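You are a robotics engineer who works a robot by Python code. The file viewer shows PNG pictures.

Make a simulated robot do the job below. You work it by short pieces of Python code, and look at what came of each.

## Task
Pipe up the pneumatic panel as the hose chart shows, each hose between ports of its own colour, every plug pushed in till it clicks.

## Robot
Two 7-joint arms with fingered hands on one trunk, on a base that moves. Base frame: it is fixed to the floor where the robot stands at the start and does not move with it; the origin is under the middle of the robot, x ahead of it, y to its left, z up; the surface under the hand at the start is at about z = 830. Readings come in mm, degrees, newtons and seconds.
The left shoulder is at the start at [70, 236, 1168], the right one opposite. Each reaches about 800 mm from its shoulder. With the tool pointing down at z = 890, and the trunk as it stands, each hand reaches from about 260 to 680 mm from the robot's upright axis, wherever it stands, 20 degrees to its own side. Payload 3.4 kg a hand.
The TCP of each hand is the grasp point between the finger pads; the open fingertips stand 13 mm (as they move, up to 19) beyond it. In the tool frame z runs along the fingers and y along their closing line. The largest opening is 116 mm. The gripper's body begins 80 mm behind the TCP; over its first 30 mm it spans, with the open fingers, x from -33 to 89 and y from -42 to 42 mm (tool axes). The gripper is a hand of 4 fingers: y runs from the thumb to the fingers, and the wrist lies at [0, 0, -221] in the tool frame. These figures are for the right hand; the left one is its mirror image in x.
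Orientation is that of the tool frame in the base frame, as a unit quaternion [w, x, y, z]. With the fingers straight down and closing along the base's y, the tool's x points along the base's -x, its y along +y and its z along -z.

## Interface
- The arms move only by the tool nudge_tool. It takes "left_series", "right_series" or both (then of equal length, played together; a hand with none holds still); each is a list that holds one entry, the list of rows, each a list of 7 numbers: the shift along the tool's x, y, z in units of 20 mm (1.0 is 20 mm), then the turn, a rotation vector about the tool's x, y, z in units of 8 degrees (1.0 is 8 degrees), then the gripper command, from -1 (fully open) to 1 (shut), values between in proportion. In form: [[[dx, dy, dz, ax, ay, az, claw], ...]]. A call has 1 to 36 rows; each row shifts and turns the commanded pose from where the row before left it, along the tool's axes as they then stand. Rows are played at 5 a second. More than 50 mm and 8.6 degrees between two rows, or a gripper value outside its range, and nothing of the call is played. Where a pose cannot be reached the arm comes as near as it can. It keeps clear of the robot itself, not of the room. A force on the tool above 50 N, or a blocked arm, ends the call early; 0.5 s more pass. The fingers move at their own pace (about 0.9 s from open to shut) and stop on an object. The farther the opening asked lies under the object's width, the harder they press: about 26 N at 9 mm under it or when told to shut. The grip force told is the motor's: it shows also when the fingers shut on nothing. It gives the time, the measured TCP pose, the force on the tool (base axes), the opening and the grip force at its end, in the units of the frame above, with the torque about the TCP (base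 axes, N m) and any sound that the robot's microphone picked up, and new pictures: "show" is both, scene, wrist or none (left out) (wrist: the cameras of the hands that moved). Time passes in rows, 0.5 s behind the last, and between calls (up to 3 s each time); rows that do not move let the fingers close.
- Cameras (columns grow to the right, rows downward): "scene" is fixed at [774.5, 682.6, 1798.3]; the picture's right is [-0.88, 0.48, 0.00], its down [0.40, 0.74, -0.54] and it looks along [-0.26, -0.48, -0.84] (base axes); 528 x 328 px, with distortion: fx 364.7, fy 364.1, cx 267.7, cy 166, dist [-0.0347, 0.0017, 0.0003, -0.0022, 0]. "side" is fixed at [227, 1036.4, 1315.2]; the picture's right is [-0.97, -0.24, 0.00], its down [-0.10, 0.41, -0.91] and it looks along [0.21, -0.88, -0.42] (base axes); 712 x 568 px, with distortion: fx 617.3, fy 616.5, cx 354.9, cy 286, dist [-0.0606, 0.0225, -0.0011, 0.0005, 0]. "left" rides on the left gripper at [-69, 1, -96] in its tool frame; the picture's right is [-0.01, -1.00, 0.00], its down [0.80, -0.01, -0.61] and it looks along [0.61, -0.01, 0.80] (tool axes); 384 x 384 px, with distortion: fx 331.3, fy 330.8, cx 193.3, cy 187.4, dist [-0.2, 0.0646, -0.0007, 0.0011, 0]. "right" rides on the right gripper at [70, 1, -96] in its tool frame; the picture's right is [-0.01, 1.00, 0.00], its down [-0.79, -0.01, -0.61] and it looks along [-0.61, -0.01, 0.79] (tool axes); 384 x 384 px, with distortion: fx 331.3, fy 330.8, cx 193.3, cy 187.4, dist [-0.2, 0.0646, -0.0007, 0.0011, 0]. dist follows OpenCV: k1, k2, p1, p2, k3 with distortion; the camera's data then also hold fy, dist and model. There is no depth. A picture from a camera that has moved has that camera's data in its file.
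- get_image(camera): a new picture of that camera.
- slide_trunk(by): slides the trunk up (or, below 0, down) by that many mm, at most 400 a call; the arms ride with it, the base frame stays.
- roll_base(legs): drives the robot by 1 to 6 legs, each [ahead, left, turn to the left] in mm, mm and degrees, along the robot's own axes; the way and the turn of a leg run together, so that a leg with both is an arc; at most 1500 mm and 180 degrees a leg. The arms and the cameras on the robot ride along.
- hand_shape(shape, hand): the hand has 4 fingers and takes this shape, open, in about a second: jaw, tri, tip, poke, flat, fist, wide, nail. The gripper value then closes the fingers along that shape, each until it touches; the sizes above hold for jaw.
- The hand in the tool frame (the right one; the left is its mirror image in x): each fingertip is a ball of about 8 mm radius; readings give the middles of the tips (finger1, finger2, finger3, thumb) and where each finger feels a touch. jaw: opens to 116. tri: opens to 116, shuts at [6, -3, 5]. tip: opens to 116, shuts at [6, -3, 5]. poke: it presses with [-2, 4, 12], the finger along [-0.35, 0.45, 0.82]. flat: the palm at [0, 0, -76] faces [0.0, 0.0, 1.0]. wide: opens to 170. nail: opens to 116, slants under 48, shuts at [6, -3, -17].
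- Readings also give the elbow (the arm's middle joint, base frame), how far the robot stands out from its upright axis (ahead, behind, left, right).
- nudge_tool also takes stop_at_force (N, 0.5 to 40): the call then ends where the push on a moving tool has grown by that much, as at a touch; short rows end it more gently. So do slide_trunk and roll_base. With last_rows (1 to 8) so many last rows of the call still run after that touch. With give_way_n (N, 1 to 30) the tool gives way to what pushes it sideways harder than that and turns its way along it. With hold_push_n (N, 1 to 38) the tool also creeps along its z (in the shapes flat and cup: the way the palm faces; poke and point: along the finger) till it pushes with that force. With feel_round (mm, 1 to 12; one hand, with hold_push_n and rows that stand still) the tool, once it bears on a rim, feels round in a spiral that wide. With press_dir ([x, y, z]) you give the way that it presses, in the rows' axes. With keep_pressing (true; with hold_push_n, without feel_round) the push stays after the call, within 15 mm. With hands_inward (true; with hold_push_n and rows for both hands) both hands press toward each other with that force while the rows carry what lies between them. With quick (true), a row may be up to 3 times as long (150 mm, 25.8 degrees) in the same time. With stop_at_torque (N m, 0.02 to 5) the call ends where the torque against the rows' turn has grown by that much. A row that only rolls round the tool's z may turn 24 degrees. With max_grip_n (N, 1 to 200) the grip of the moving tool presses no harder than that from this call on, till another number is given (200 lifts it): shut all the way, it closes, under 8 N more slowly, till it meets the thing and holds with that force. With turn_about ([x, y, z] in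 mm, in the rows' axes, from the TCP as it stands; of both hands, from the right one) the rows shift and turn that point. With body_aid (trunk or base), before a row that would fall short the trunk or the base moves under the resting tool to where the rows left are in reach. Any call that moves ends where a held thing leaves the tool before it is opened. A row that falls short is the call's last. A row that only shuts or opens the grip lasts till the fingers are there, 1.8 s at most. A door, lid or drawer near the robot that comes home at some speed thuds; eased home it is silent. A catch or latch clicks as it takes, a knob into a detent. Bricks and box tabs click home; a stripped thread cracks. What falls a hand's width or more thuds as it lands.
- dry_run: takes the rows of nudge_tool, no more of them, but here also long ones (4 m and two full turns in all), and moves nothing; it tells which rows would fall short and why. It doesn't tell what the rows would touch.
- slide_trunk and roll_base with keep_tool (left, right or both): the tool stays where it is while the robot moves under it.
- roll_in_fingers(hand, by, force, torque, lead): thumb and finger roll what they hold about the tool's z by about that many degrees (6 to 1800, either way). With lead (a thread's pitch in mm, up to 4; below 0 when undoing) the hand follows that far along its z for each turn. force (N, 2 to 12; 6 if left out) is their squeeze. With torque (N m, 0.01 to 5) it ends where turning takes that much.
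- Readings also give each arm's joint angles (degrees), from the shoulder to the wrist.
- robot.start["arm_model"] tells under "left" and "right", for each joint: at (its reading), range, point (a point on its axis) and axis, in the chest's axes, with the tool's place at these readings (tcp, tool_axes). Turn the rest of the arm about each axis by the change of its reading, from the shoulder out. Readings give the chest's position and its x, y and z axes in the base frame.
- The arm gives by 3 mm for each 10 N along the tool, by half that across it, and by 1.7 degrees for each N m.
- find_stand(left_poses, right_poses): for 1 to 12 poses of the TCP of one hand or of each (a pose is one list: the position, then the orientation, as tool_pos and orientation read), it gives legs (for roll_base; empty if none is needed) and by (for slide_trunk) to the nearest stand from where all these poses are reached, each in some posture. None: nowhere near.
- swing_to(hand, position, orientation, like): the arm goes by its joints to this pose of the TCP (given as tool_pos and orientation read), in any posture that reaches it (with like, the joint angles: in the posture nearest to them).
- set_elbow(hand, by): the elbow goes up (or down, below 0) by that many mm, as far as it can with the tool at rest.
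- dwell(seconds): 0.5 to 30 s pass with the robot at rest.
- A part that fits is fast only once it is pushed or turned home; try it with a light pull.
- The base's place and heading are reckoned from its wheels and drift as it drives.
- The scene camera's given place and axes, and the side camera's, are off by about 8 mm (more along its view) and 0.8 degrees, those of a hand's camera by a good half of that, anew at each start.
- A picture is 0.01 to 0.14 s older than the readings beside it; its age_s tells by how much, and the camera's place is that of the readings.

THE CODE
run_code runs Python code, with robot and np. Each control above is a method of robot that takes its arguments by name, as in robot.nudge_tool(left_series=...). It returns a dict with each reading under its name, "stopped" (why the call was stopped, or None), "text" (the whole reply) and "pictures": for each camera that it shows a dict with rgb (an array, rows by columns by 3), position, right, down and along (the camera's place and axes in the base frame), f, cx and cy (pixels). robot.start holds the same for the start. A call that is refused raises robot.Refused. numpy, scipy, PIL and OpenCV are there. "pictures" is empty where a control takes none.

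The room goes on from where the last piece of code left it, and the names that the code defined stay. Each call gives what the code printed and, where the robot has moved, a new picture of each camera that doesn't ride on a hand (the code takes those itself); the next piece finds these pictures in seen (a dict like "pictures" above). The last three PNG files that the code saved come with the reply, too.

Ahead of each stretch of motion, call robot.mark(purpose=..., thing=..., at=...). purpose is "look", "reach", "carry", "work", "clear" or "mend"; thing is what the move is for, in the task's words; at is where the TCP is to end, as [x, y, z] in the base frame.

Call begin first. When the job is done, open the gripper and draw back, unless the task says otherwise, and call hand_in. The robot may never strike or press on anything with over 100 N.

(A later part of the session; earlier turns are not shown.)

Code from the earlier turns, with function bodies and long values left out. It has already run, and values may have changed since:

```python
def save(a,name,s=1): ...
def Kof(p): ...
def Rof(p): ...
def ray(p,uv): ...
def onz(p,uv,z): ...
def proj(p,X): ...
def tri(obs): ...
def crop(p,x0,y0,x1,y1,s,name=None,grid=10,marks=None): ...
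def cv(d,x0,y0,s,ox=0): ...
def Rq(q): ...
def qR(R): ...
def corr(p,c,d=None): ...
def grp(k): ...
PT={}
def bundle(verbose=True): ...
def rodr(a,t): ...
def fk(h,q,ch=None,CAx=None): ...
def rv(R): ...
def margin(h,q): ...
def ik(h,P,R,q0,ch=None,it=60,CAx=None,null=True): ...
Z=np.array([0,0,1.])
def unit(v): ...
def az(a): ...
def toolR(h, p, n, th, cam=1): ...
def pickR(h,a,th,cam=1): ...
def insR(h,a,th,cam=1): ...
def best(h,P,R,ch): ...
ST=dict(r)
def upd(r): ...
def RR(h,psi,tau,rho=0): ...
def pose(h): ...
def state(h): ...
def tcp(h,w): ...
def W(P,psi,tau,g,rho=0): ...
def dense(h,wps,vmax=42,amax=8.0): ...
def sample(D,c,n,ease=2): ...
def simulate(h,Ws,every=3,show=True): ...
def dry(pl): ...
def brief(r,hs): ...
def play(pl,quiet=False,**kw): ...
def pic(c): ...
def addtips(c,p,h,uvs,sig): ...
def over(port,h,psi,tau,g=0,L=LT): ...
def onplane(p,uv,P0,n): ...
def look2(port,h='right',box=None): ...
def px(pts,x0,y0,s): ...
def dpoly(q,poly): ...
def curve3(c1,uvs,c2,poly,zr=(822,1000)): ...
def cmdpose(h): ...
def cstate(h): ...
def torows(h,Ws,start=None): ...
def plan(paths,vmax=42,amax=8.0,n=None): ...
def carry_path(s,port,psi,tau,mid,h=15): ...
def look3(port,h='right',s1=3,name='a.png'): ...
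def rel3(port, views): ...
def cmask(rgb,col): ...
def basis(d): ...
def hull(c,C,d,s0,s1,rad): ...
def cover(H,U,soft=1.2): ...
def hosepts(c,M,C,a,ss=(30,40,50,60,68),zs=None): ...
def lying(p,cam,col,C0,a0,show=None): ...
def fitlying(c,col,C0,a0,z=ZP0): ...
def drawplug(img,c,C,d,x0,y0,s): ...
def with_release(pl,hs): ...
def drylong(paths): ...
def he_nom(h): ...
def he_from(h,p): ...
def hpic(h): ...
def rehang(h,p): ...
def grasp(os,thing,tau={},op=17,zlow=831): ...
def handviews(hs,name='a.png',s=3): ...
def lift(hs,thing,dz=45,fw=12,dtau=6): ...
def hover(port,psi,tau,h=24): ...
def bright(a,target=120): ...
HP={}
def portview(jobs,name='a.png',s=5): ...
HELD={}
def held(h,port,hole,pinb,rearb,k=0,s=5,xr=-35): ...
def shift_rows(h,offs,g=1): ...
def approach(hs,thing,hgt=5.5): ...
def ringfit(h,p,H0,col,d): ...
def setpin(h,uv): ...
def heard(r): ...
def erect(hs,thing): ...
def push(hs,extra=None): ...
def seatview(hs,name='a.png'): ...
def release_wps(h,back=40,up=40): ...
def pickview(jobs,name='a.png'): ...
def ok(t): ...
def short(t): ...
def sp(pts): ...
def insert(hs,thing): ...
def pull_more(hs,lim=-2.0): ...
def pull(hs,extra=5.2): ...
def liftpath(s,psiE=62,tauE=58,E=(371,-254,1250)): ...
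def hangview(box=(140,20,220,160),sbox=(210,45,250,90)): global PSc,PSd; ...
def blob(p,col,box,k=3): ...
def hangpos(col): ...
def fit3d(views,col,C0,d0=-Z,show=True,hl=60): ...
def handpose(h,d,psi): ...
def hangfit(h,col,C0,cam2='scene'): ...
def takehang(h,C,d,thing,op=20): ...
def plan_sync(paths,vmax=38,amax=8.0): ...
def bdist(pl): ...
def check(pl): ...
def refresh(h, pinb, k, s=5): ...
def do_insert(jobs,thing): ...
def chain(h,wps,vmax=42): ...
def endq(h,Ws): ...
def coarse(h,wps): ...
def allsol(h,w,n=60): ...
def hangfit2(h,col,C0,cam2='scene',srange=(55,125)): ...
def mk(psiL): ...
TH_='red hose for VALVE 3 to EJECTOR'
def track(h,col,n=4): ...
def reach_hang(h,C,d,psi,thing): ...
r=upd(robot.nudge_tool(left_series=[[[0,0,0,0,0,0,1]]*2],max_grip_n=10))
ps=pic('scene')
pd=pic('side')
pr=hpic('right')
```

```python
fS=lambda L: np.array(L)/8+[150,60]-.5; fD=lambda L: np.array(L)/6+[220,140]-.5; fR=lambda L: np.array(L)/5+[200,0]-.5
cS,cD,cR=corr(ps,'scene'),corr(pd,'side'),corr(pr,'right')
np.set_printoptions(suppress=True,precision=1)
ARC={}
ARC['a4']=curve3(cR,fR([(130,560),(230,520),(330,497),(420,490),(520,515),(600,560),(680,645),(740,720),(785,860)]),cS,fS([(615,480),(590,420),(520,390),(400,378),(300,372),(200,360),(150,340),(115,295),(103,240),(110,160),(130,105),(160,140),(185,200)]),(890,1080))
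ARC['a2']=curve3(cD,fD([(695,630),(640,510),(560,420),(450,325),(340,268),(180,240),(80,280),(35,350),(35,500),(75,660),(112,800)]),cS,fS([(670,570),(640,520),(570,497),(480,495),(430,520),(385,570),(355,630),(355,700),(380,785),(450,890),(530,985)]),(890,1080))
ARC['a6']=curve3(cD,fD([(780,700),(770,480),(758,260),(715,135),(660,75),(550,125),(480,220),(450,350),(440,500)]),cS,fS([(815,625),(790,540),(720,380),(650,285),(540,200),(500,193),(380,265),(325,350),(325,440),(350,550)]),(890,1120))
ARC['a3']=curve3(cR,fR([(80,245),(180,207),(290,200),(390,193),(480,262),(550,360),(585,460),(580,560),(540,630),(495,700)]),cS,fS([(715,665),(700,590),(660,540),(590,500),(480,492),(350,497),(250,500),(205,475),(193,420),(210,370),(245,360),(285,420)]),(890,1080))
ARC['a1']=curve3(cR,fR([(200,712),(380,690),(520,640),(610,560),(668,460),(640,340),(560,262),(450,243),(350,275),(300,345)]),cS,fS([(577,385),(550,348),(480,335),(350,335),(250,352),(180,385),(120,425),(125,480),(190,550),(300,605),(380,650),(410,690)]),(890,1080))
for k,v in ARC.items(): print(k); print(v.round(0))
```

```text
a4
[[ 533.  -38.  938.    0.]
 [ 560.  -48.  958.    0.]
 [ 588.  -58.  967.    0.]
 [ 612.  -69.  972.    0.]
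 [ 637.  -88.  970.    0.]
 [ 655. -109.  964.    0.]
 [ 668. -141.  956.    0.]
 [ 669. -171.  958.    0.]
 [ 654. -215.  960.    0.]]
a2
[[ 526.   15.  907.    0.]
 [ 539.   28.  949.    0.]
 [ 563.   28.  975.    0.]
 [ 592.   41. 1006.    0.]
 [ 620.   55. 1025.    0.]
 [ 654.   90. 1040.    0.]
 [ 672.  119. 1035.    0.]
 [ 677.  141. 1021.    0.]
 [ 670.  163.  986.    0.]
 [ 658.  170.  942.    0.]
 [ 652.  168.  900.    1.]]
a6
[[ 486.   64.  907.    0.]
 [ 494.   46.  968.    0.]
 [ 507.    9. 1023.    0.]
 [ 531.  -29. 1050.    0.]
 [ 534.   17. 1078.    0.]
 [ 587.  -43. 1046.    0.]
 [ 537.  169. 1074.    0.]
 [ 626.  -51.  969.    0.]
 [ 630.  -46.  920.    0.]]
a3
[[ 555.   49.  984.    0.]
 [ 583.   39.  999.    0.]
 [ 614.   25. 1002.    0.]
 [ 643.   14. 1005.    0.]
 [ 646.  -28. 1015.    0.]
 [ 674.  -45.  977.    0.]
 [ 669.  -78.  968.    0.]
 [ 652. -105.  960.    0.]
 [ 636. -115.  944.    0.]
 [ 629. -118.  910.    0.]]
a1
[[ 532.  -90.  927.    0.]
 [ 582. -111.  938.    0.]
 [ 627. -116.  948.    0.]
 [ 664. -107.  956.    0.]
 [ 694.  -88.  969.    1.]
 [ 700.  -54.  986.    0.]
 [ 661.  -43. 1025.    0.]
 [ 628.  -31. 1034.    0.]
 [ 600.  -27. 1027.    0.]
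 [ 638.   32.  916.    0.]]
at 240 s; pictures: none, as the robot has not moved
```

```python
def withins(pl,jobs):
    ex={}
    for h,port in jobs.items():
        w=pl[h][-1]; ex[h]=np.vstack([pl[h],W(PT[port]+55*Z+15*az(w[3]),w[3],w[4],0),W(PT[port]+35*Z,w[3],w[4],0)])
    return ex
pl=plan_sync({'left':[W([412,-175,965],-66,80,0),W([425,-110,980],-42,71,0),W([455,-48,965],-16,68,0),hover('r3',-6,68,19)],
              'right':[W([410,-275,1200],58,60,0),W([475,-255,1095],36,63,0),W([560,-205,985],6,66,0),hover('EJr',-3,68,17)]},vmax=30,amax=6)
print(check(withins(pl,{'left':'r3','right':'EJr'})),bdist(pl))
```

```text
19 ['right hand would fall short: row 13, 14, 15, 16, 18, 19 (row 13: joint 5 at its end (1 is at the shoulder); short by 19.0 mm and 3.0 degrees; the last pose is in reach with the trunk moved by -50.0 mm'] {'left': 19, 'right': -37}
False [296. 265. 239. 219. 202. 189. 180. 176. 174. 174. 176. 181. 189. 199. 207. 213. 216.]
at 240 s; pictures: scene, side
```

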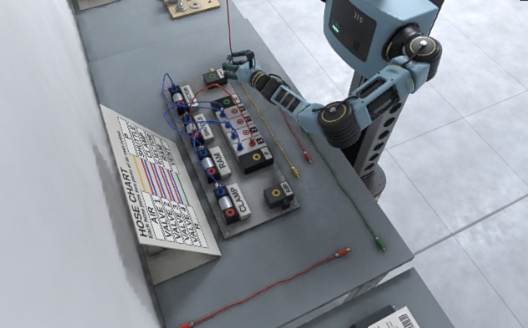

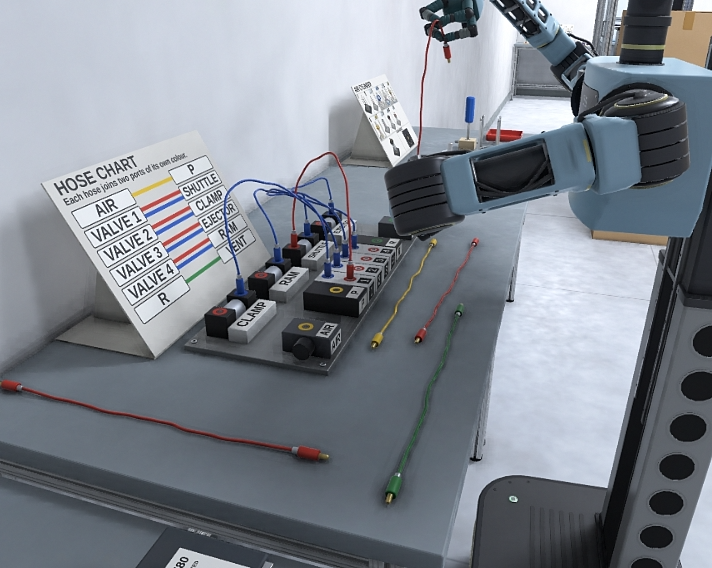

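```python
def mk(t1,t2,p1,p2,z1,z2,psiE=-3):
    return plan_sync({'left':[W([412,-175,965],-66,80,0),W([425,-110,980],-42,71,0),W([450,-55,968],-20,68,0),W([480,-36,950],-9,68,0),hover('r3',-6,68,19)],
              'right':[W([420,-275,1185],64,62,0),W([490,-262,z1],p1,t1,0),W([545,-228,z2],p2,t2,0),W([600,-200,955],psiE+8,70,0),hover('EJr',psiE,68,17)]},vmax=30,amax=6)
for a in [(68,68,58,35,1060,990),(72,76,56,32,1060,990),(76,82,55,30,1050,985),(80,88,55,30,1050,985)]:
    pl=mk(*a); print(a); check(withins(pl,{'left':'r3','right':'EJr'}))
simulate('right',mk(72,76,56,32,1060,990)['right'],2)
```

```text
(68, 68, 58, 35, 1060, 990)
22 ['every row is in reach'] {'left': 19, 'right': -195}
(72, 76, 56, 32, 1060, 990)
22 ['every row is in reach'] {'left': 19, 'right': 9}
(76, 82, 55, 30, 1050, 985)
22 ['right hand would fall short: row 17, 18, 19, 20 (row 17: joint 5 at its end (1 is at the shoulder); short by 16.0 mm and 5.0 degrees; the last pose is in reach with the trunk moved by -50.0 mm; with b'] {'left': 19, 'right': 0}
(80, 88, 55, 30, 1050, 985)
23 ['right hand would fall short: row 18, 19, 20, 21 (row 18: joint 5 at its end (1 is at the shoulder); short by 15.0 mm and 6.0 degrees; the last pose is in reach with the trunk moved by -50.0 mm; with b'] {'left': 19, 'right': -84}
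0 [ 384. -265. 1243.   66.   58.    0.    0.] [  89.   89.  -50.  114.  -41.   75. -119.] 0.0 [  94. -511. 1182.]
2 [ 415. -275. 1193.   64.   61.    0.    0.] [  82.   94.  -56.  115.  -39.   65. -131.] 0.0 [  78. -513. 1179.]
4 [ 444. -273. 1141.   62.   65.    0.    0.] [  77.   95.  -63.  115.  -36.   54. -142.] 0.0 [  76. -513. 1175.]
6 [ 472. -267. 1089.   59.   70.    0.    0.] [  73.   93.  -71.  115.  -31.   42. -153.] 0.0 [  85. -513. 1168.]
8 [ 502. -257. 1043.   53.   73.    0.    0.] [  68.   89.  -76.  114.  -27.   28. -163.] 0.0 [ 103. -511. 1158.]
10 [ 526. -240. 1009.   41.   75.    0.    0.] [  56.   85.  -70.  118.  -36.    9. -155.] 0.0 [ 119. -508. 1142.]
12 [ 550. -225.  986.   30.   76.    0.    0.] [ 102.   76. -124.  119.  -33.  -15. -152.] 0.0 [ 160. -498. 1166.]
14 [ 569. -211.  972.   18.   74.    0.    0.] [ 104.   65. -128.  119.  -16.  -35. -159.] 0.0 [ 206. -476. 1180.]
16 [ 594. -201.  958.    7.   71.    0.    0.] [ 104.   52. -129.  115.   -2.  -49. -159.] 0.0 [ 253. -441. 1191.]
18 [ 635. -197.  941.   -2.   68.    0.    0.] [ 101.   41. -127.  102.    8.  -54. -157.] 0.0 [ 291. -399. 1189.]
19 [ 644. -197.  937.   -3.   68.    0.    0.] [ 100.   38. -127.   99.    9.  -54. -156.] 0.0 [ 297. -391. 1188.]
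at 240 s; pictures: scene, side
```

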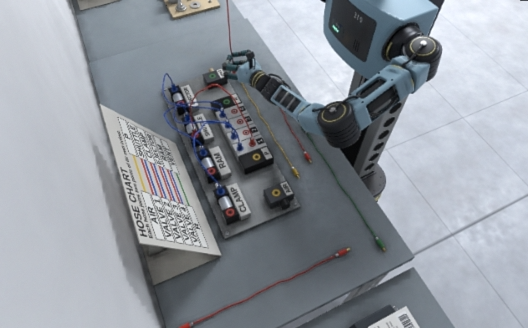

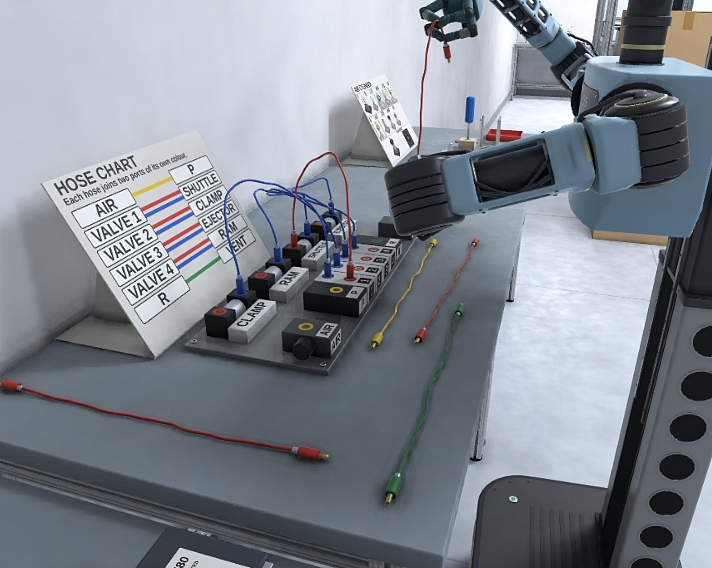

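```python
pl=mk(70,72,57,34,1060,990)
if check(withins(pl,{'left':'r3','right':'EJr'})):
    print(bdist(pl))
    robot.mark(purpose='carry',thing=TH_,at=tcp('left',pl['left'][-1])[0].tolist()); r=play(pl)
    portview({'left':'r3','right':'EJr'}); save(np.hstack([HP['left']['rgb'],HP['right']['rgb']]),'b.png',1.5)
```

```text
22 ['every row is in reach'] {'left': 19, 'right': -211}
[296. 265. 237. 215. 195. 179. 170. 167. 170. 176. 181. 185. 189. 191. 192. 194. 198. 205. 213. 216.]
left G [502.7 -34.3 935.6  -6.1  67.8   0.1] F [0.0, 0.8, 0.7] T [0.0, -0.01, 0.01] w 0.0 gf 9.9 q [  96.    8. -121.  110.   18.  -84. -150.]
right G [ 643.9 -198.4  936.1   -2.9   68.     0.2] F [0.7, -0.9, 0.5] T [-0.02, 0.01, 0.0] w 0.1 gf 7.1 q [ 103.   38. -132.  100.    8.  -54. -152.]
t 244.9 stopped None ['left_touch: [-, [23.2, 3.2, -17.1], [23.5, -4.1, -16.8], -]', "left joints allow a turn about the tool's z of: [50.0, -320.0]", "right joints allow a turn about the tool's z of: [360.0, -30.0]"]
at 245 s; pictures: scene, side, a.png, b.png
```

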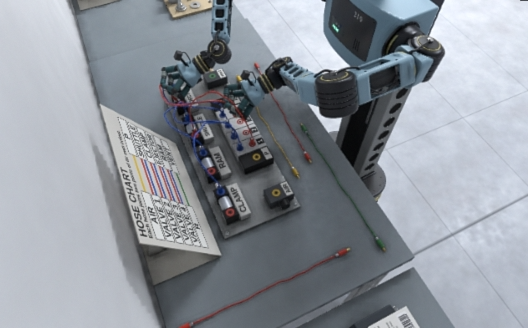

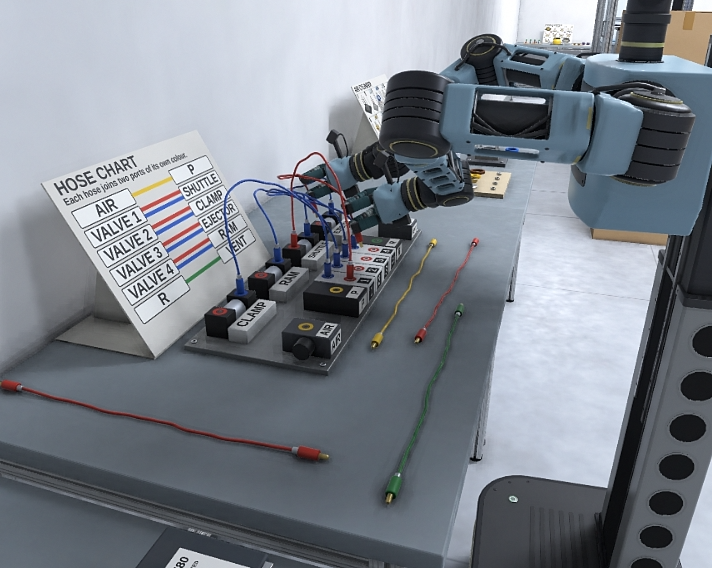

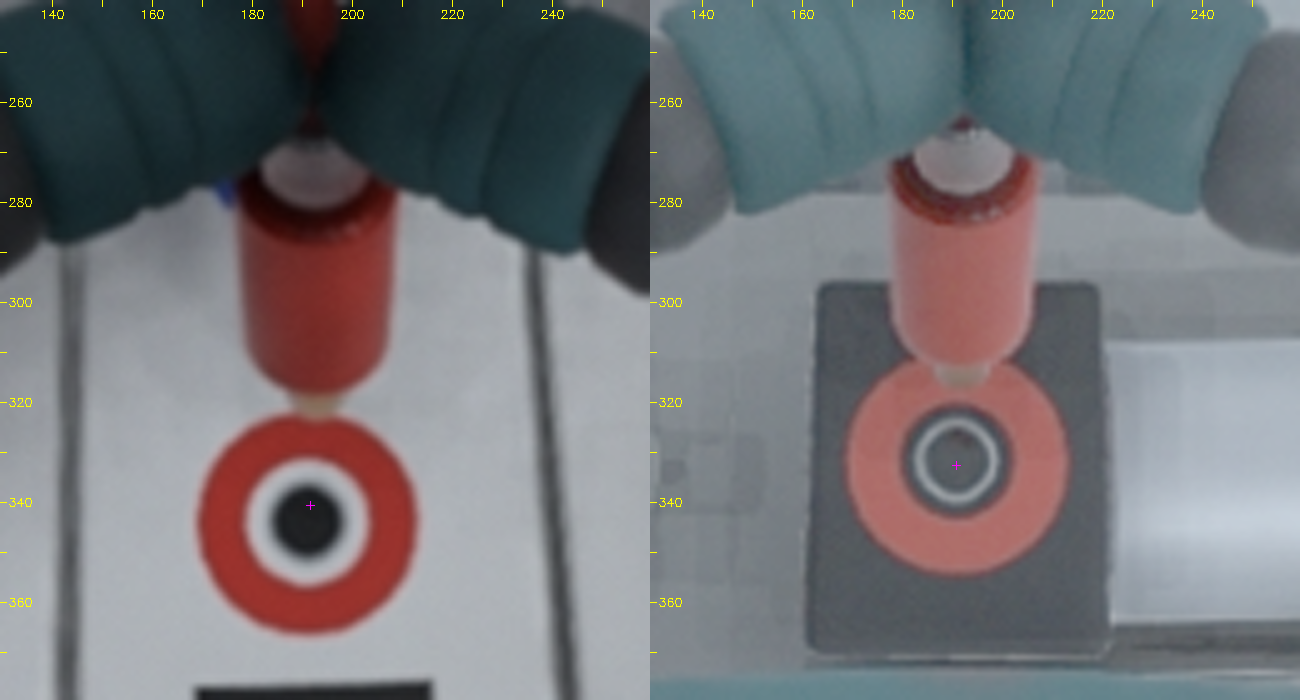

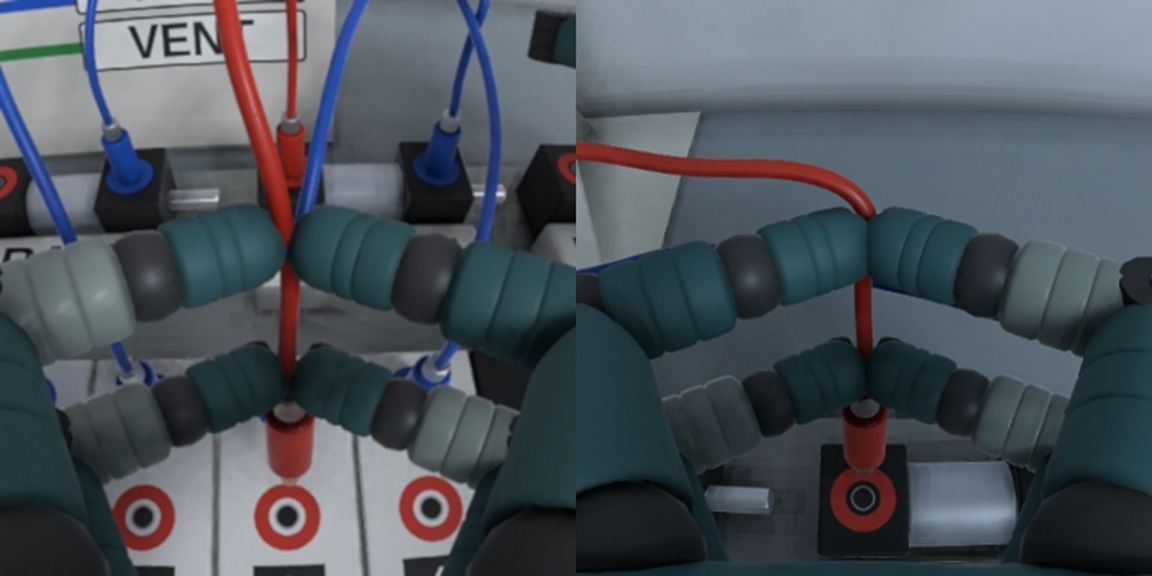

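```python
held('left','r3',(307,521),refresh('left',(315,422),0),(316,243),0,xr=-31.5)
held('right','EJr',(956,460),refresh('right',(962,390),1),(963,224),1)
hs=['left','right']; approach(hs,TH_)
import shutil; shutil.copy('a.png','b.png')
good=all(HELD[h]['res']<0.13 and np.linalg.norm((pose(h)[0]+pose(h)[1]@HELD[h]['tip']-HELD[h]['H'])[:2])<3.5 for h in hs) and not ST['stopped']
if good and erect(hs,TH_):
    HELD['left']['left_to_go']-=2.5
    r=push(hs); n=sum(l.count('snap') for l in heard(r)); seatview(hs)
    if n==2: pull(hs)
else: seatview(hs)
```

```text
left pin drift px [0. 0.] 1.0
left hole-map [-1.6  0.4  0. ] tip-hole [ 9.7 -1.7 25.3] tip [ 65.9  -0.2 -15.9] rear [ 31.5  -0.  -18.1] tilt 19
right pin drift px [0. 0.] 1.0
right hole-map [ 0.6 -0.   0. ] tip-hole [ 7.8 -1.2 16.5] tip [-69.4  -0.2 -12.5] rear [-35.    0.1 -15. ] tilt 18
left G [492.6 -32.2 914.6  -6.3  67.9   0.1] F [0.4, 0.5, 0.5] T [-0.03, 0.0, 0.0] w 0.0 gf 10.3 q [  94.    6. -123.  110.   15.  -85. -148.]
right G [ 637.4 -196.9  925.6   -2.7   68.     0.3] F [0.4, -0.1, -0.6] T [0.0, 0.02, -0.01] w 0.1 gf 6.7 q [ 102.   38. -132.  101.    7.  -55. -151.]
t 246.3 stopped None ['left_touch: [-, [23.3, 3.1, -16.9], [23.1, -3.3, -17.2], -]', "left joints allow a turn about the tool's z of: [50.0, -330.0]", "right joints allow a turn about the tool's z of: [360.0, -30.0]"]
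left tip-hole [-0.4 -0.5  4.2] res 0.03
right tip-hole [0.6 1.6 6. ] res 0.04
erect {'left': [1.0, -0.8, 2.5], 'right': [-0.5, 0.4, -0.4]} None []
at 248 s; pictures: scene, side, b.png, a.png
```

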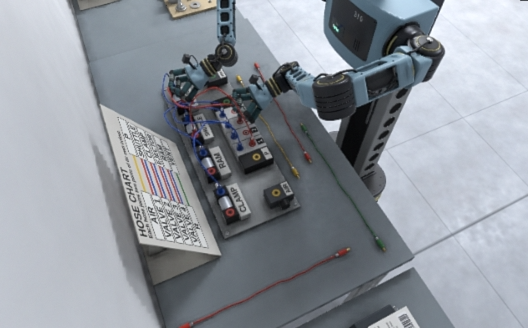

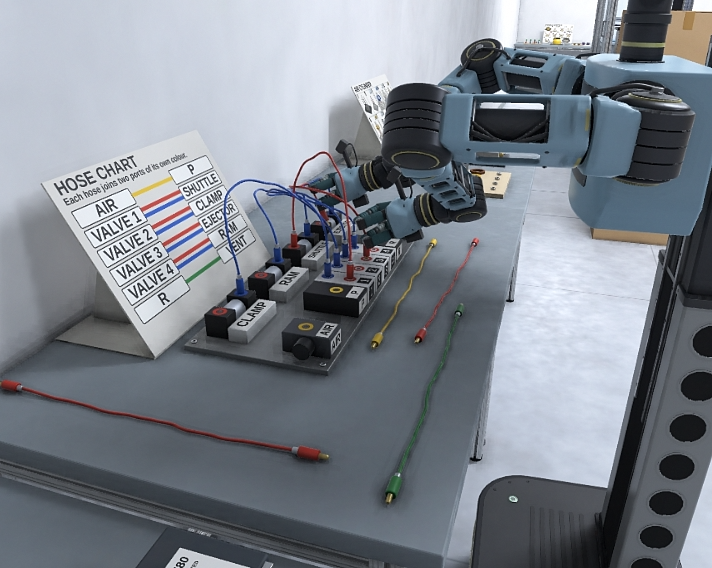

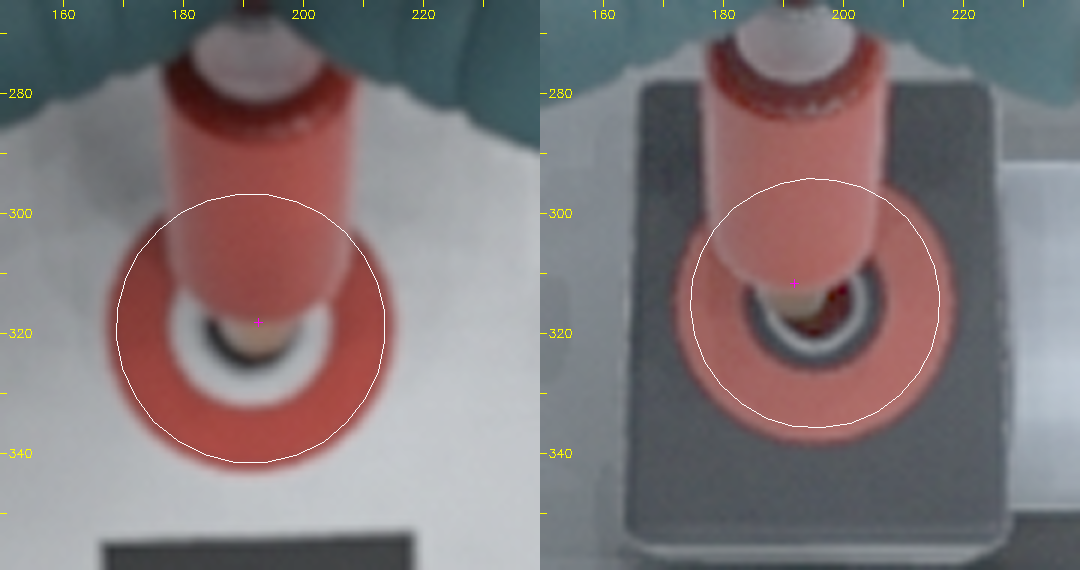

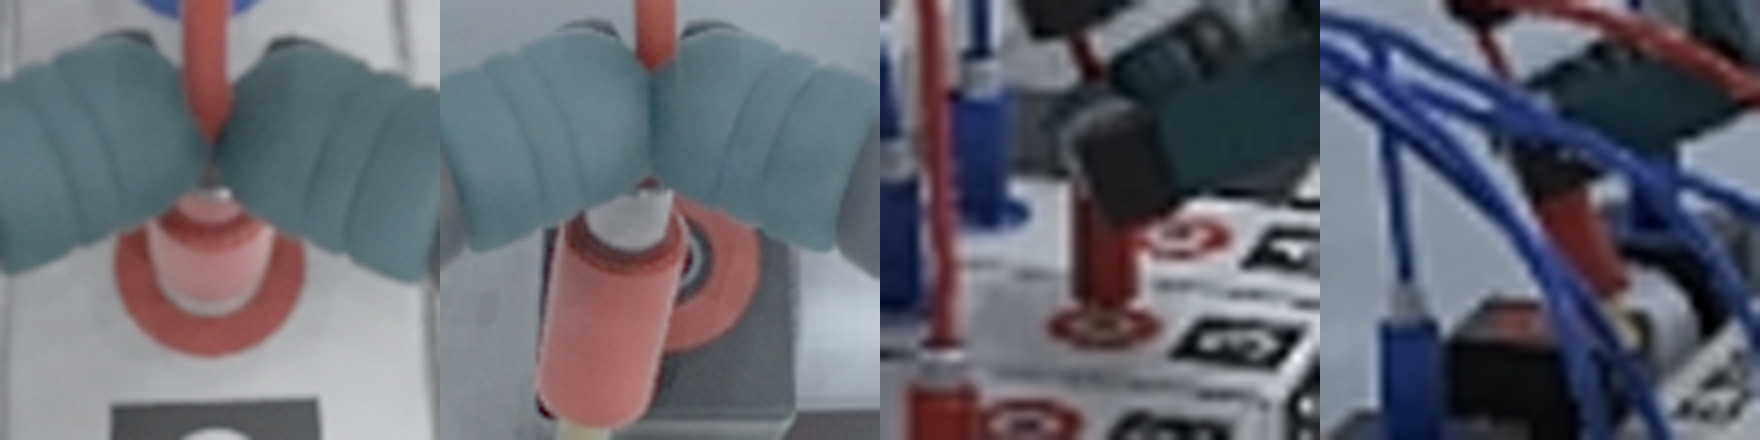

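```python
PR,RRt=pose('right'); print(HELD['left']['left_to_go'])
v=np.array([14.,0,20])
robot.mark(purpose='mend',thing=TH_,at=(PR+v).tolist())
rows={'left_series':[shift_rows('left',np.outer(np.linspace(.2,1,5),-Z*(HELD['left']['left_to_go']-2)))],
      'right_series':[shift_rows('right',np.array([[0,0,5],[0,0,11],[4,0,17],[10,0,20],[14,0,20.]]))]}
r=upd(robot.nudge_tool(**rows,stop_at_force=20)); brief(r,hs); print(heard(r))
P,R=pose('left'); print('J',P+R@HELD['left']['J']-HELD['left']['H'])
if any('snap' in l for l in heard(r)): pull(['left'])
seatview(hs,'b.png'); portview({'right':'EJr'})
```

```text
13.600000000000001
left G [479.1 -30.6 900.9  -6.   67.7   0. ] F [0.6, 1.2, 16.0] T [0.04, 0.37, -0.03] w 0.0 gf 12.4 q [  92.    6. -124.  110.   14.  -87. -146.]
right G [ 634.4 -195.3  938.6   -2.6   68.     0.2] F [-0.4, -0.2, -0.3] T [0.02, 0.0, 0.02] w 0.1 gf 12.1 q [ 103.   38. -131.  102.    8.  -55. -152.]
t 250.6 stopped None ['left_touch: [-, [22.3, 4.5, -14.5], [22.8, -4.0, -15.7], -]', "left joints allow a turn about the tool's z of: [50.0, -350.0]", "right joints allow a turn about the tool's z of: [360.0, -30.0]", 'heard: snap']
['heard: snap']
J [-0.7 -0.2 30.1]
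pull {'left': [0.2, -0.1, -6.0]} []
left J over port [-0.9 -0.3 33. ]
at 251 s; pictures: scene, side, b.png, a.png
```

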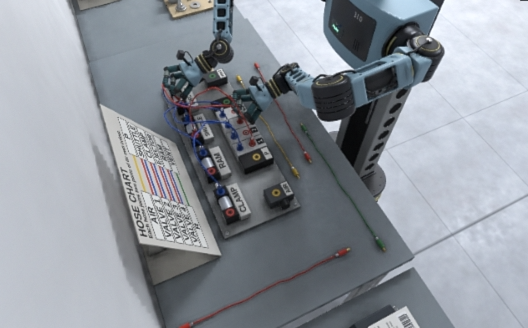

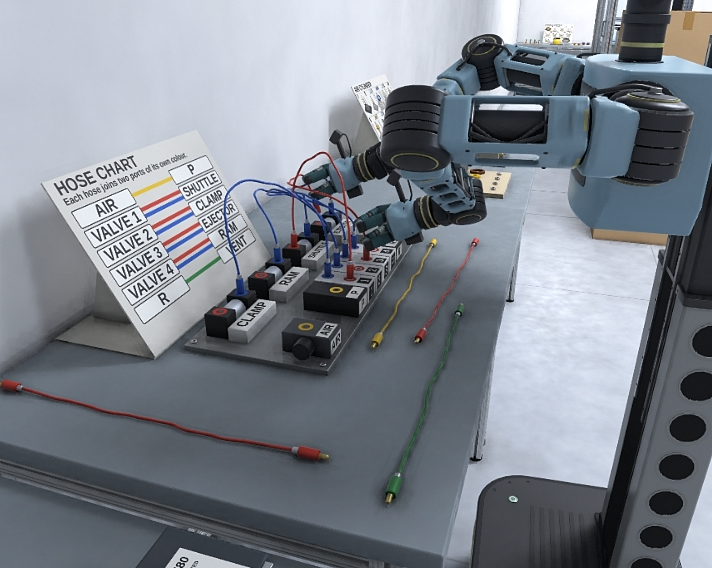

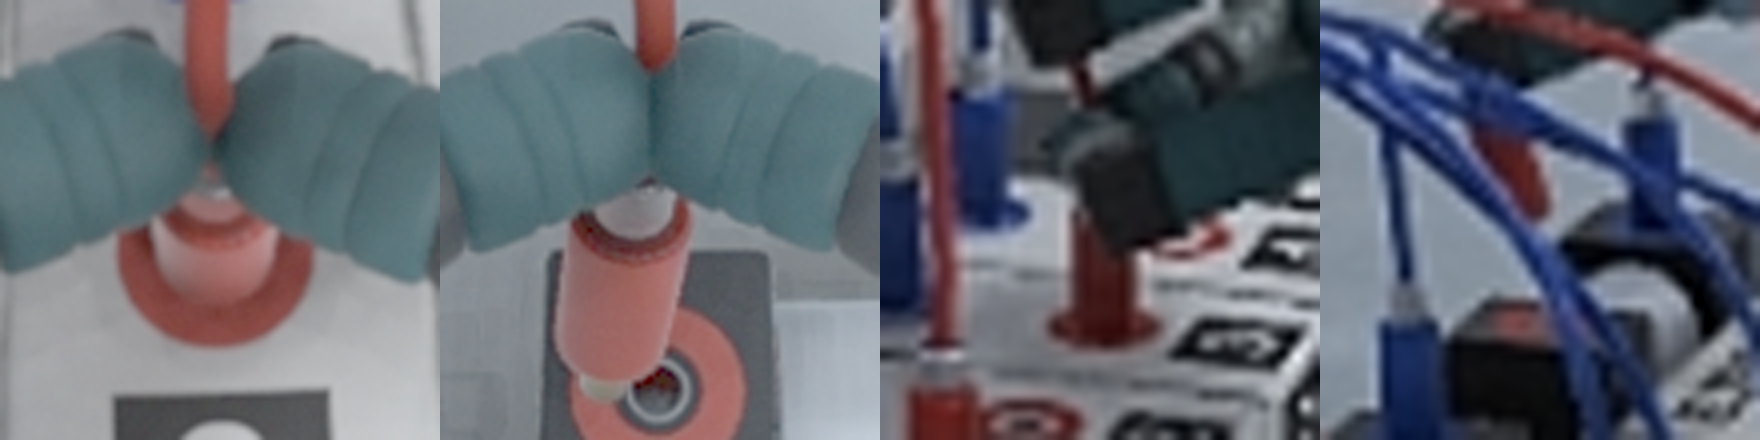

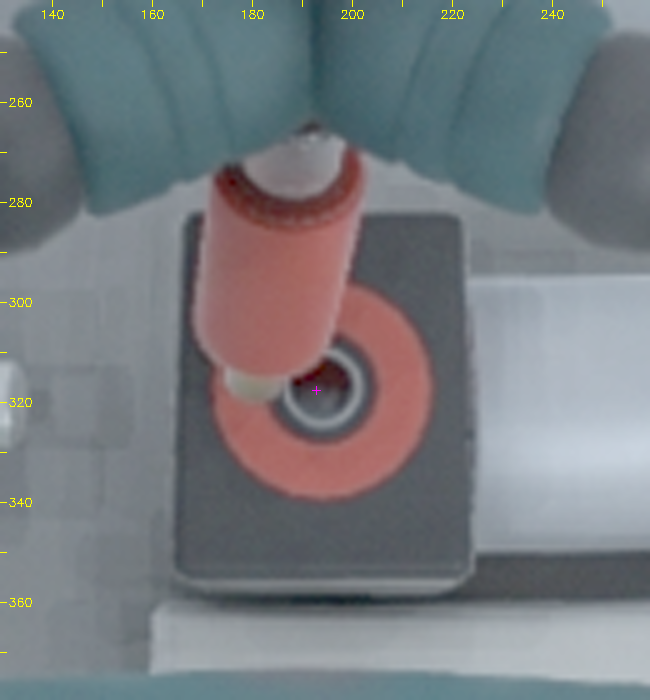

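```python
portview({'right':'EJr'})
```

```text
at 251 s; pictures: a.png
```

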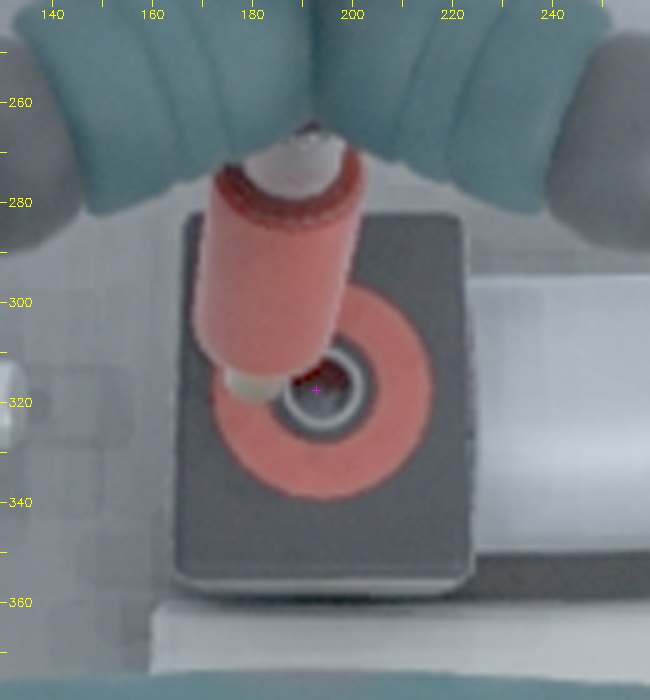

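```python
held('right','EJr',(322,387),refresh('right',(252,404),0),(284,230),0)
approach(['right'],TH_,hgt=4.0)
```

```text
right pin drift px [0. 0.] 1.0
right hole-map [ 0.3 -0.6  0. ] tip-hole [-1.   6.8 16.9] tip [-69.3  -6.  -14.1] rear [-35.   -2.2 -15.6] tilt 21
right G [ 636.4 -203.   925.2   -2.6   68.     0.2] F [-0.7, -0.2, -0.2] T [0.02, 0.01, -0.02] w 0.1 gf 12.6 q [ 102.   39. -132.  101.    6.  -55. -151.]
t 253.3 stopped None ['left_touch: [-, [23.0, 1.9, -15.6], [23.1, -3.0, -15.2], -]', "right joints allow a turn about the tool's z of: [360.0, -30.0]"]
right tip-hole [-0.6  1.   6.4] res 0.04
at 253 s; pictures: scene, side, a.png
```

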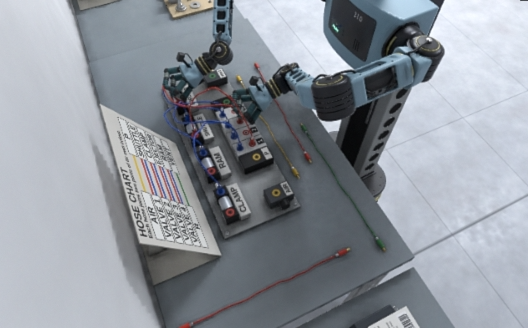

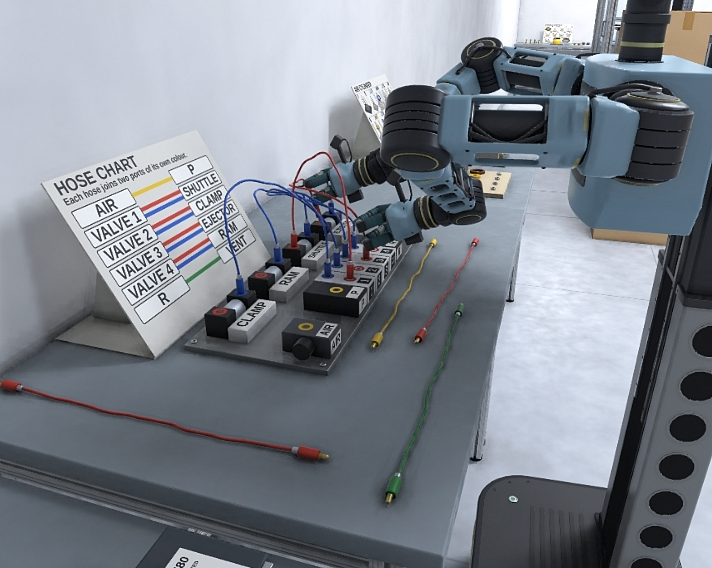

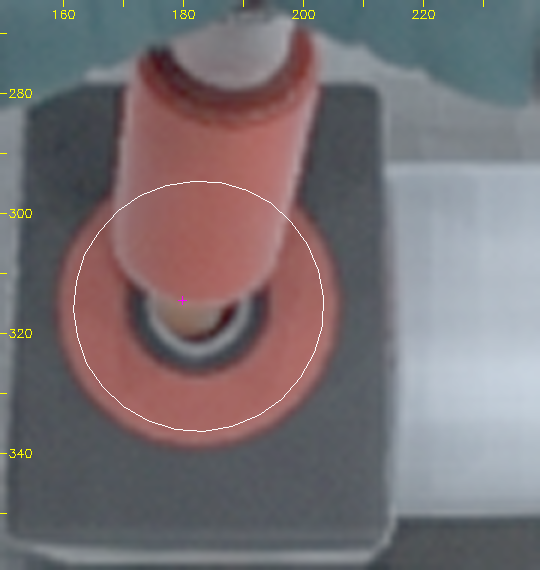

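```python
def tipview(hs,name='a.png'):
    ims=[]
    for h in hs:
        d=HELD[h]; p=hpic(h); P,R=pose(h); tip=P+R@d['tip']; print(h,'tip-hole',tip-d['H'],'F',ST[h+'_ft_force'])
        im=p['rgb'].copy(); im[240:380,130:260]=bright(im[240:380,130:260]); ims.append(crop(im,150,255,240,350,6,marks=proj(corr(p,h),[tip])))
    save(np.hstack(ims),name)
def dip(hs,thing,depth=2.2):
    rows={}
    for h in hs:
        d=HELD[h]; P,R=pose(h); tip=P+R@d['tip']; e=(d['H']-tip)*[1,1,0]; d1=tip[2]-d['H'][2]+depth
        rows[h+'_series']=[shift_rows(h,np.array([e+[0,0,-f*d1] for f in (.25,.65,1)]))]; at=P+e-d1*Z
    robot.mark(purpose='work',thing=thing,at=at.tolist())
    r=upd(robot.nudge_tool(**rows,stop_at_force=8,max_grip_n=12)); tipview(hs)
def erect2(hs,thing):
    rows={}
    for h in hs:
        d=HELD[h]; P,R=pose(h); tip=P+R@d['tip']; J=P+R@d['J']; hg=tip[2]-d['H'][2]; hz=(J-d['H'])*[1,1,0]; hz*=1+1.2/np.linalg.norm(hz)
        Jh=J[2]-d['H'][2]; d1=max(hg+1.5,0); d2=max(Jh-36.5,d1)
        offs=([[0,0,-d1]] if d1>.7 else [])+[-f*hz+[0,0,-(d1+g*(d2-d1))] for f,g in ((.1,.3),(.3,.4),(.55,.5),(.8,.7),(1,1))]
        if len(hs)>1 and len(offs)==5: offs=[[0,0,0]]+offs
        d['left_to_go']=Jh-d2-(31.4-8.5); rows[h+'_series']=[shift_rows(h,np.array(offs))]; at=P+offs[-1]-[0,0,d['left_to_go']]
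    robot.mark(purpose='work',thing=thing,at=at.tolist())
    r=upd(robot.nudge_tool(**rows,stop_at_force=12,max_grip_n=12)); print('erect',{h:r[h+'_ft_force'] for h in hs},r['stopped'],heard(r))
    return r['stopped'] is None and all(0.5<r[h+'_ft_force'][2]<10.5 for h in hs)
dip(['right'],TH_)
```

```text
right tip-hole [ 0.4  0.9 -1.1] F [1.8, -1.1, 5.7]
at 254 s; pictures: scene, side, a.png
```

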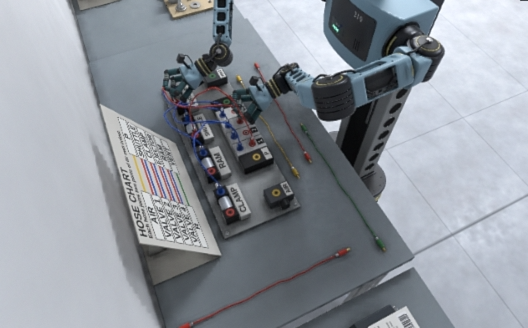

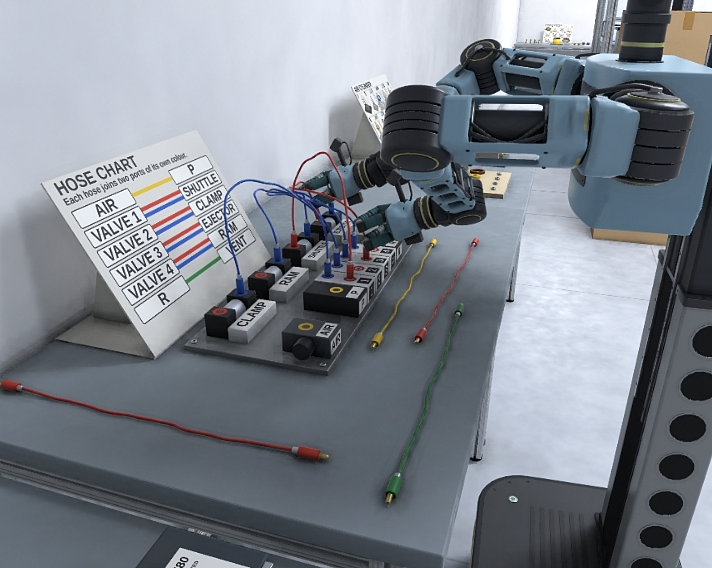

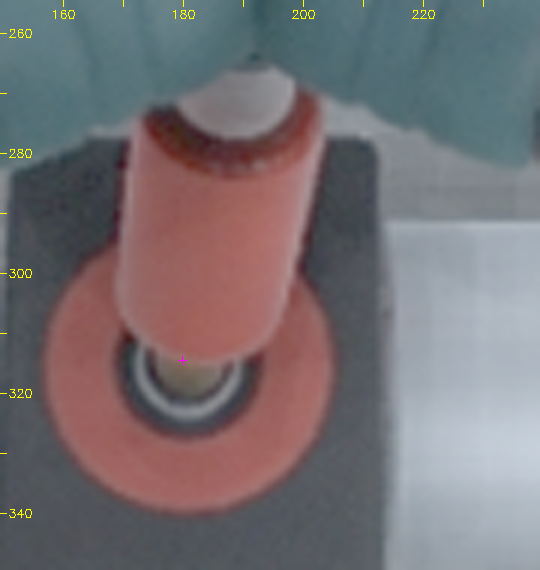

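```python
if erect2(['right'],TH_):
    r=push(['right']); n=sum(l.count('snap') for l in heard(r)); seatview(hs)
    if n==1: pull(['right'])
else: seatview(hs)
```

```text
erect {'right': [0.2, 0.0, 6.2]} None []
push {'right': [0.2, 0.2, 17.9]} None ['heard: snap']
right J over port [-0.1  2.3 30.8]
pull {'right': [-1.0, 0.8, -3.8]} []
right J over port [-2.2  0.4 35.3]
at 258 s; pictures: scene, side, a.png
```

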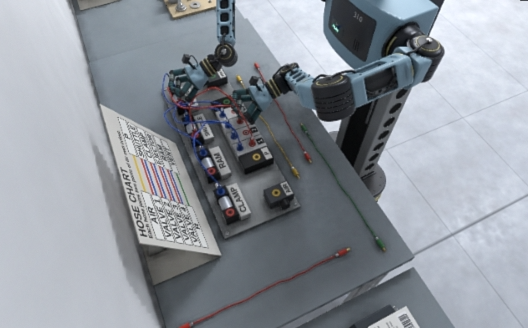

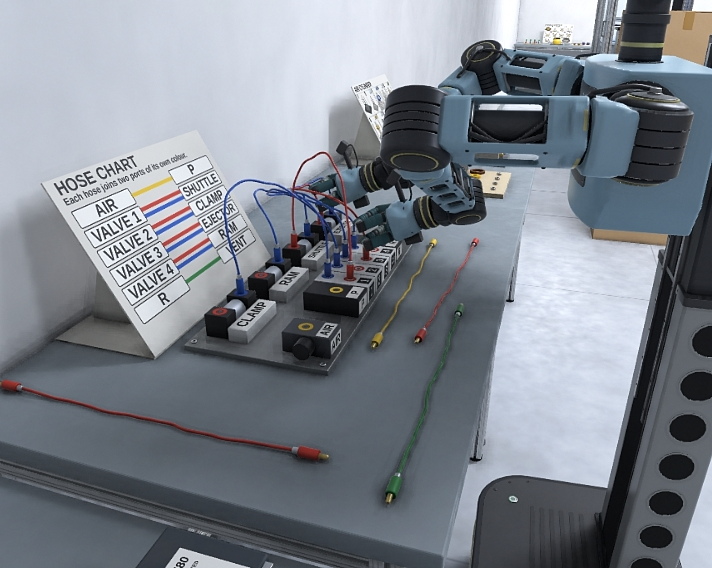

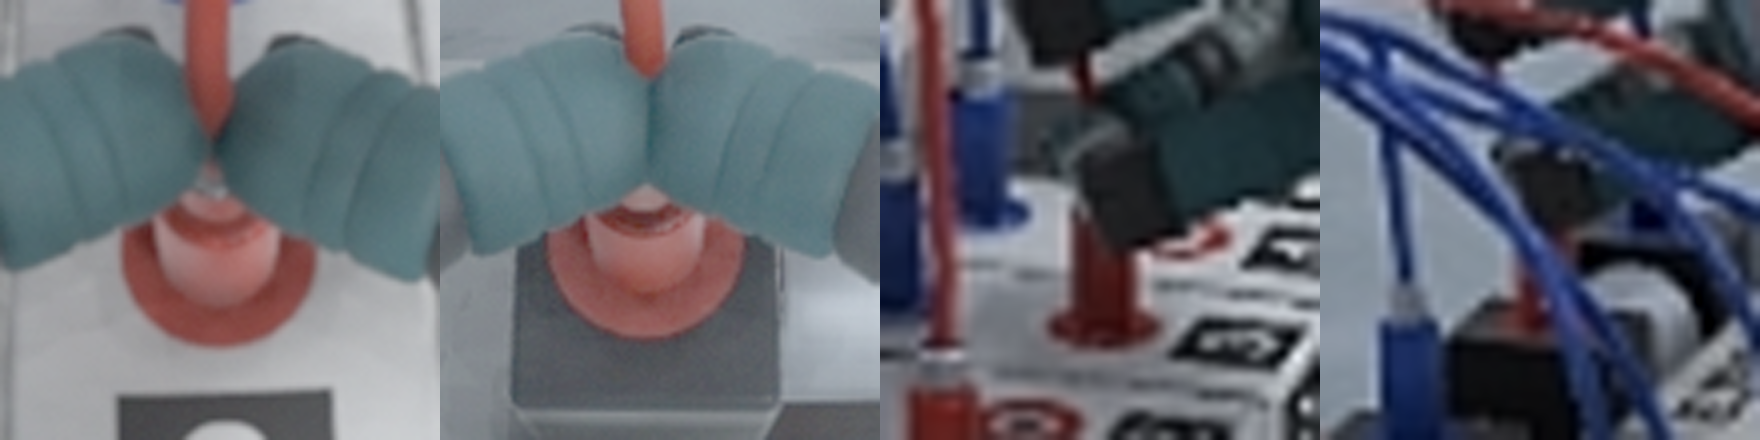

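```python
def branch(h,w,q0):
    q,e,pts=ik(h,*tcp(h,w),np.array(q0,float),np.array(ST['chest position']),it=100,CAx=np.array(ST['chest axes']).T); return f"{q.round()} m {margin(h,q).min():.0f} e {e:.0f} elbow {pts[3].round()} wrist {pts[5].round()}"
qh=[96,8,-121,110,18,-84,-150]
for h,port,ps_ in (('left','R',(-20,-5,5,15)),('right','P',(15,0,-10,-20)),('right','r2',(10,0,-5)),('right','r4',(50,0)),('left','RAr',(-10,)),('left','CLr',(-60,-30,-10)),('left','AIR',(-60,-20)),('right','VENT',(60,30))):
    for psi in ps_: print(h,port,psi,branch(h,hover(port,psi,68,-5),qh))
```

```text
left R -20 [  92.   -5. -121.   95.   14.  -71. -154.] m 18 e 0 elbow [ 341.  186. 1162.] wrist [ 324.  -75. 1006.]
left R -5 [  87.  -11. -116.   87.   19.  -85. -154.] m 12 e 0 elbow [ 333.  156. 1138.] wrist [ 315. -118. 1006.]
left R 5 [  83.  -16. -113.   79.   21.  -93. -155.] m 7 e 0 elbow [ 323.  135. 1122.] wrist [ 315. -147. 1006.]
left R 15 [  78.  -21. -111.   70.   22.  -99. -155.] m 2 e 0 elbow [ 309.  112. 1107.] wrist [ 320. -175. 1006.]
right P 15 [  91.   -5. -120.   93.   16.  -73. -154.] m 18 e 0 elbow [ 341. -189. 1158.] wrist [ 335.   75. 1006.]
right P 0 [  86.  -12. -116.   84.   21.  -86. -154.] m 11 e 0 elbow [ 332. -157. 1135.] wrist [ 329.  118. 1006.]
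right P -10 [  82.  -16. -113.   75.   23.  -94. -155.] m 7 e 0 elbow [ 322. -135. 1120.] wrist [ 332.  147. 1006.]
right P -20 [  77.  -22. -110.   65.   23. -100. -155.] m 1 e 0 elbow [ 307. -111. 1104.] wrist [ 339.  175. 1006.]
right r2 10 [  94.   11. -124.  112.   11.  -80. -149.] m 23 e 0 elbow [ 344. -266. 1170.] wrist [ 318.  -10. 1006.]
right r2 0 [  92.    6. -122.  107.   18.  -89. -147.] m 25 e 0 elbow [ 346. -241. 1163.] wrist [ 315.   18. 1006.]
right r2 -5 [  92.    3. -121.  105.   21.  -93. -146.] m 22 e 0 elbow [ 345. -228. 1161.] wrist [ 316.   33. 1006.]
right r4 50 [  96.   52. -129.  120.  -37.  -20. -149.] m 18 e 0 elbow [ 256. -440. 1169.] wrist [ 369. -209. 1006.]
right r4 0 [  92.   28. -125.  123.    5.  -87. -150.] m 21 e 0 elbow [ 324. -343. 1160.] wrist [ 309.  -81. 1006.]
left RAr -10 [  96.   27. -127.   91.    4.  -46. -153.] m 19 e 0 elbow [ 326.  338. 1178.] wrist [ 476.  132. 1010.]
left CLr -60 [  45.   28.  -18.   52.  -83.   68. -166.] m 6 e 0 elbow [ 263.  358. 1014.] wrist [ 566.  397. 1010.]
left CLr -30 [  68.   56.  -86.   82.  -79.    6. -112.] m 60 e 0 elbow [ 235.  445. 1102.] wrist [ 505.  336. 1010.]
left CLr -10 [  96.   49. -127.   91.  -10.  -29. -152.] m 20 e 0 elbow [ 270.  425. 1172.] wrist [ 485.  281. 1010.]
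left AIR -60 [   6.   42.   -1.   99.  -80.   62. -153.] m 19 e 0 elbow [119. 416. 967.] wrist [ 421.  401. 1005.]
left AIR -20 [  92.   77. -125.  122.  -24.  -27. -162.] m 10 e 0 elbow [ 155.  496. 1154.] wrist [ 348.  314. 1005.]
right VENT 60 [  -3.   41.    7.  105.  -80.   65. -153.] m 19 e 0 elbow [  87. -418.  961.] wrist [ 389. -415. 1005.]
right VENT 30 [  73.   87. -106.  123.  -40.  -11. -156.] m 16 e 0 elbow [ 108. -509. 1148.] wrist [ 328. -354. 1005.]
at 258 s; pictures: none, as the robot has not moved
```

```python
TH_='red hose for VALVE 4 to RAM'
print({k:PT[k].round() for k in PT if k[:2] in ('R2','Y_','G_','R3')})
pl=plan({'left':release_wps('left',40,35)+[W([405,15,970],-42,68,22),W([365,95,945],-82,38,18),W([340,140,890],-96,8,16),W([337,145,870],-98,0,15)],
         'right':release_wps('right',45,35)+[W([490,-210,980],28,68,22),W([395,-235,960],65,45,18),W([305,-247,895],81,10,16),W([290,-249,870],83,0,15)]})
check(pl); simulate('left',pl['left']); simulate('right',pl['right'])
```

```text
{'G_L': array([316., 520., 829.]), 'G_R': array([288.,  67., 829.]), 'R2_L': array([340., 172., 829.]), 'R2_R': array([ 287., -278.,  829.]), 'R3_F': array([874., 466., 829.]), 'R3_N': array([424., 490., 829.]), 'Y_L': array([405., 204., 829.]), 'Y_R': array([ 377., -249.,  829.])}
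19 ['left hand would fall short: row 10, 11, 12, 13, 14, 15, 16, 17 (row 10: joint 3, 7 at its end (1 is at the shoulder); short by 7.0 mm and 4.0 degrees; another posture of the arm reaches the last pose;', 'right hand would fall short: row 6, 7, 8, 9, 10, 11, 12, 13, 14, 15, 16, 17, 18 (row 6: joint 3, 7 at its end (1 is at the shoulder); short by 10.0 mm and 4.0 degrees; another posture of the arm reach'] {'left': -26, 'right': -50}
0 [462. -29. 918.  -6.  67.   0.  23.] [  94.    7. -122.  115.   16.  -90. -147.] 0.0 [ 346.  242. 1173.]
3 [416.  -6. 964. -23.  67.   0.  23.] [ 109.   19. -128.  136.   10.  -78. -147.] 0.0 [ 328.  301. 1237.]
6 [400.  23. 970. -47.  67.   0.  22.] [ 114.   44. -138.  142.  -14.  -44. -157.] 0.0 [ 273.  409. 1233.]
9 [382.  60. 960. -67.  55.   0.  20.] [ 130.   50. -147.  138.   -5.   -7. -172.] 26.1 [ 231.  434. 1270.]
12 [364.  97. 944. -83.  37.   0.  18.] [ 106.   63. -117.  133.  -80.   40. -112.] 0.0 [ 216.  467. 1195.]
15 [345. 132. 906. -93.  16.   0.  17.] [  96.   56. -108.  132.  -91.   63. -110.] 0.0 [ 244.  448. 1176.]
18 [337. 145. 870. -98.   0.   0.  15.] [  89.   47. -109.  129. -103.   76. -104.] 0.0 [ 278.  415. 1156.]
0 [ 606. -198.  928.   -3.   67.    0.   23.] [ 100.   43. -128.  108.    6.  -59. -155.] 0.0 [ 286. -407. 1186.]
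3 [ 524. -203.  974.   12.   67.    0.   23.] [ 114.   64. -136.  131.    1.  -48. -167.] 0.0 [ 205. -475. 1203.]
6 [ 472. -214.  979.   35.   67.    0.   21.] [ 125.   83. -147.  131.  -13.  -12. -172.] 50.3 [ 125. -507. 1175.]
9 [ 425. -228.  970.   55.   55.    0.   19.] [ 101.   94. -114.  130.  -69.   31. -128.] 0.0 [  80. -512. 1157.]
12 [ 371. -239.  949.   70.   37.    0.   17.] [  91.   93. -100.  132.  -74.   52. -129.] 0.0 [  85. -512. 1162.]
15 [ 316. -246.  907.   79.   16.    0.   16.] [  82.   87.  -96.  141.  -94.   68. -117.] 0.0 [ 112. -509. 1158.]
18 [ 290. -249.  870.   83.   -0.    0.   15.] [  74.   76.  -97.  143. -110.   80. -105.] 0.0 [ 158. -496. 1138.]
at 258 s; pictures: scene, side
```

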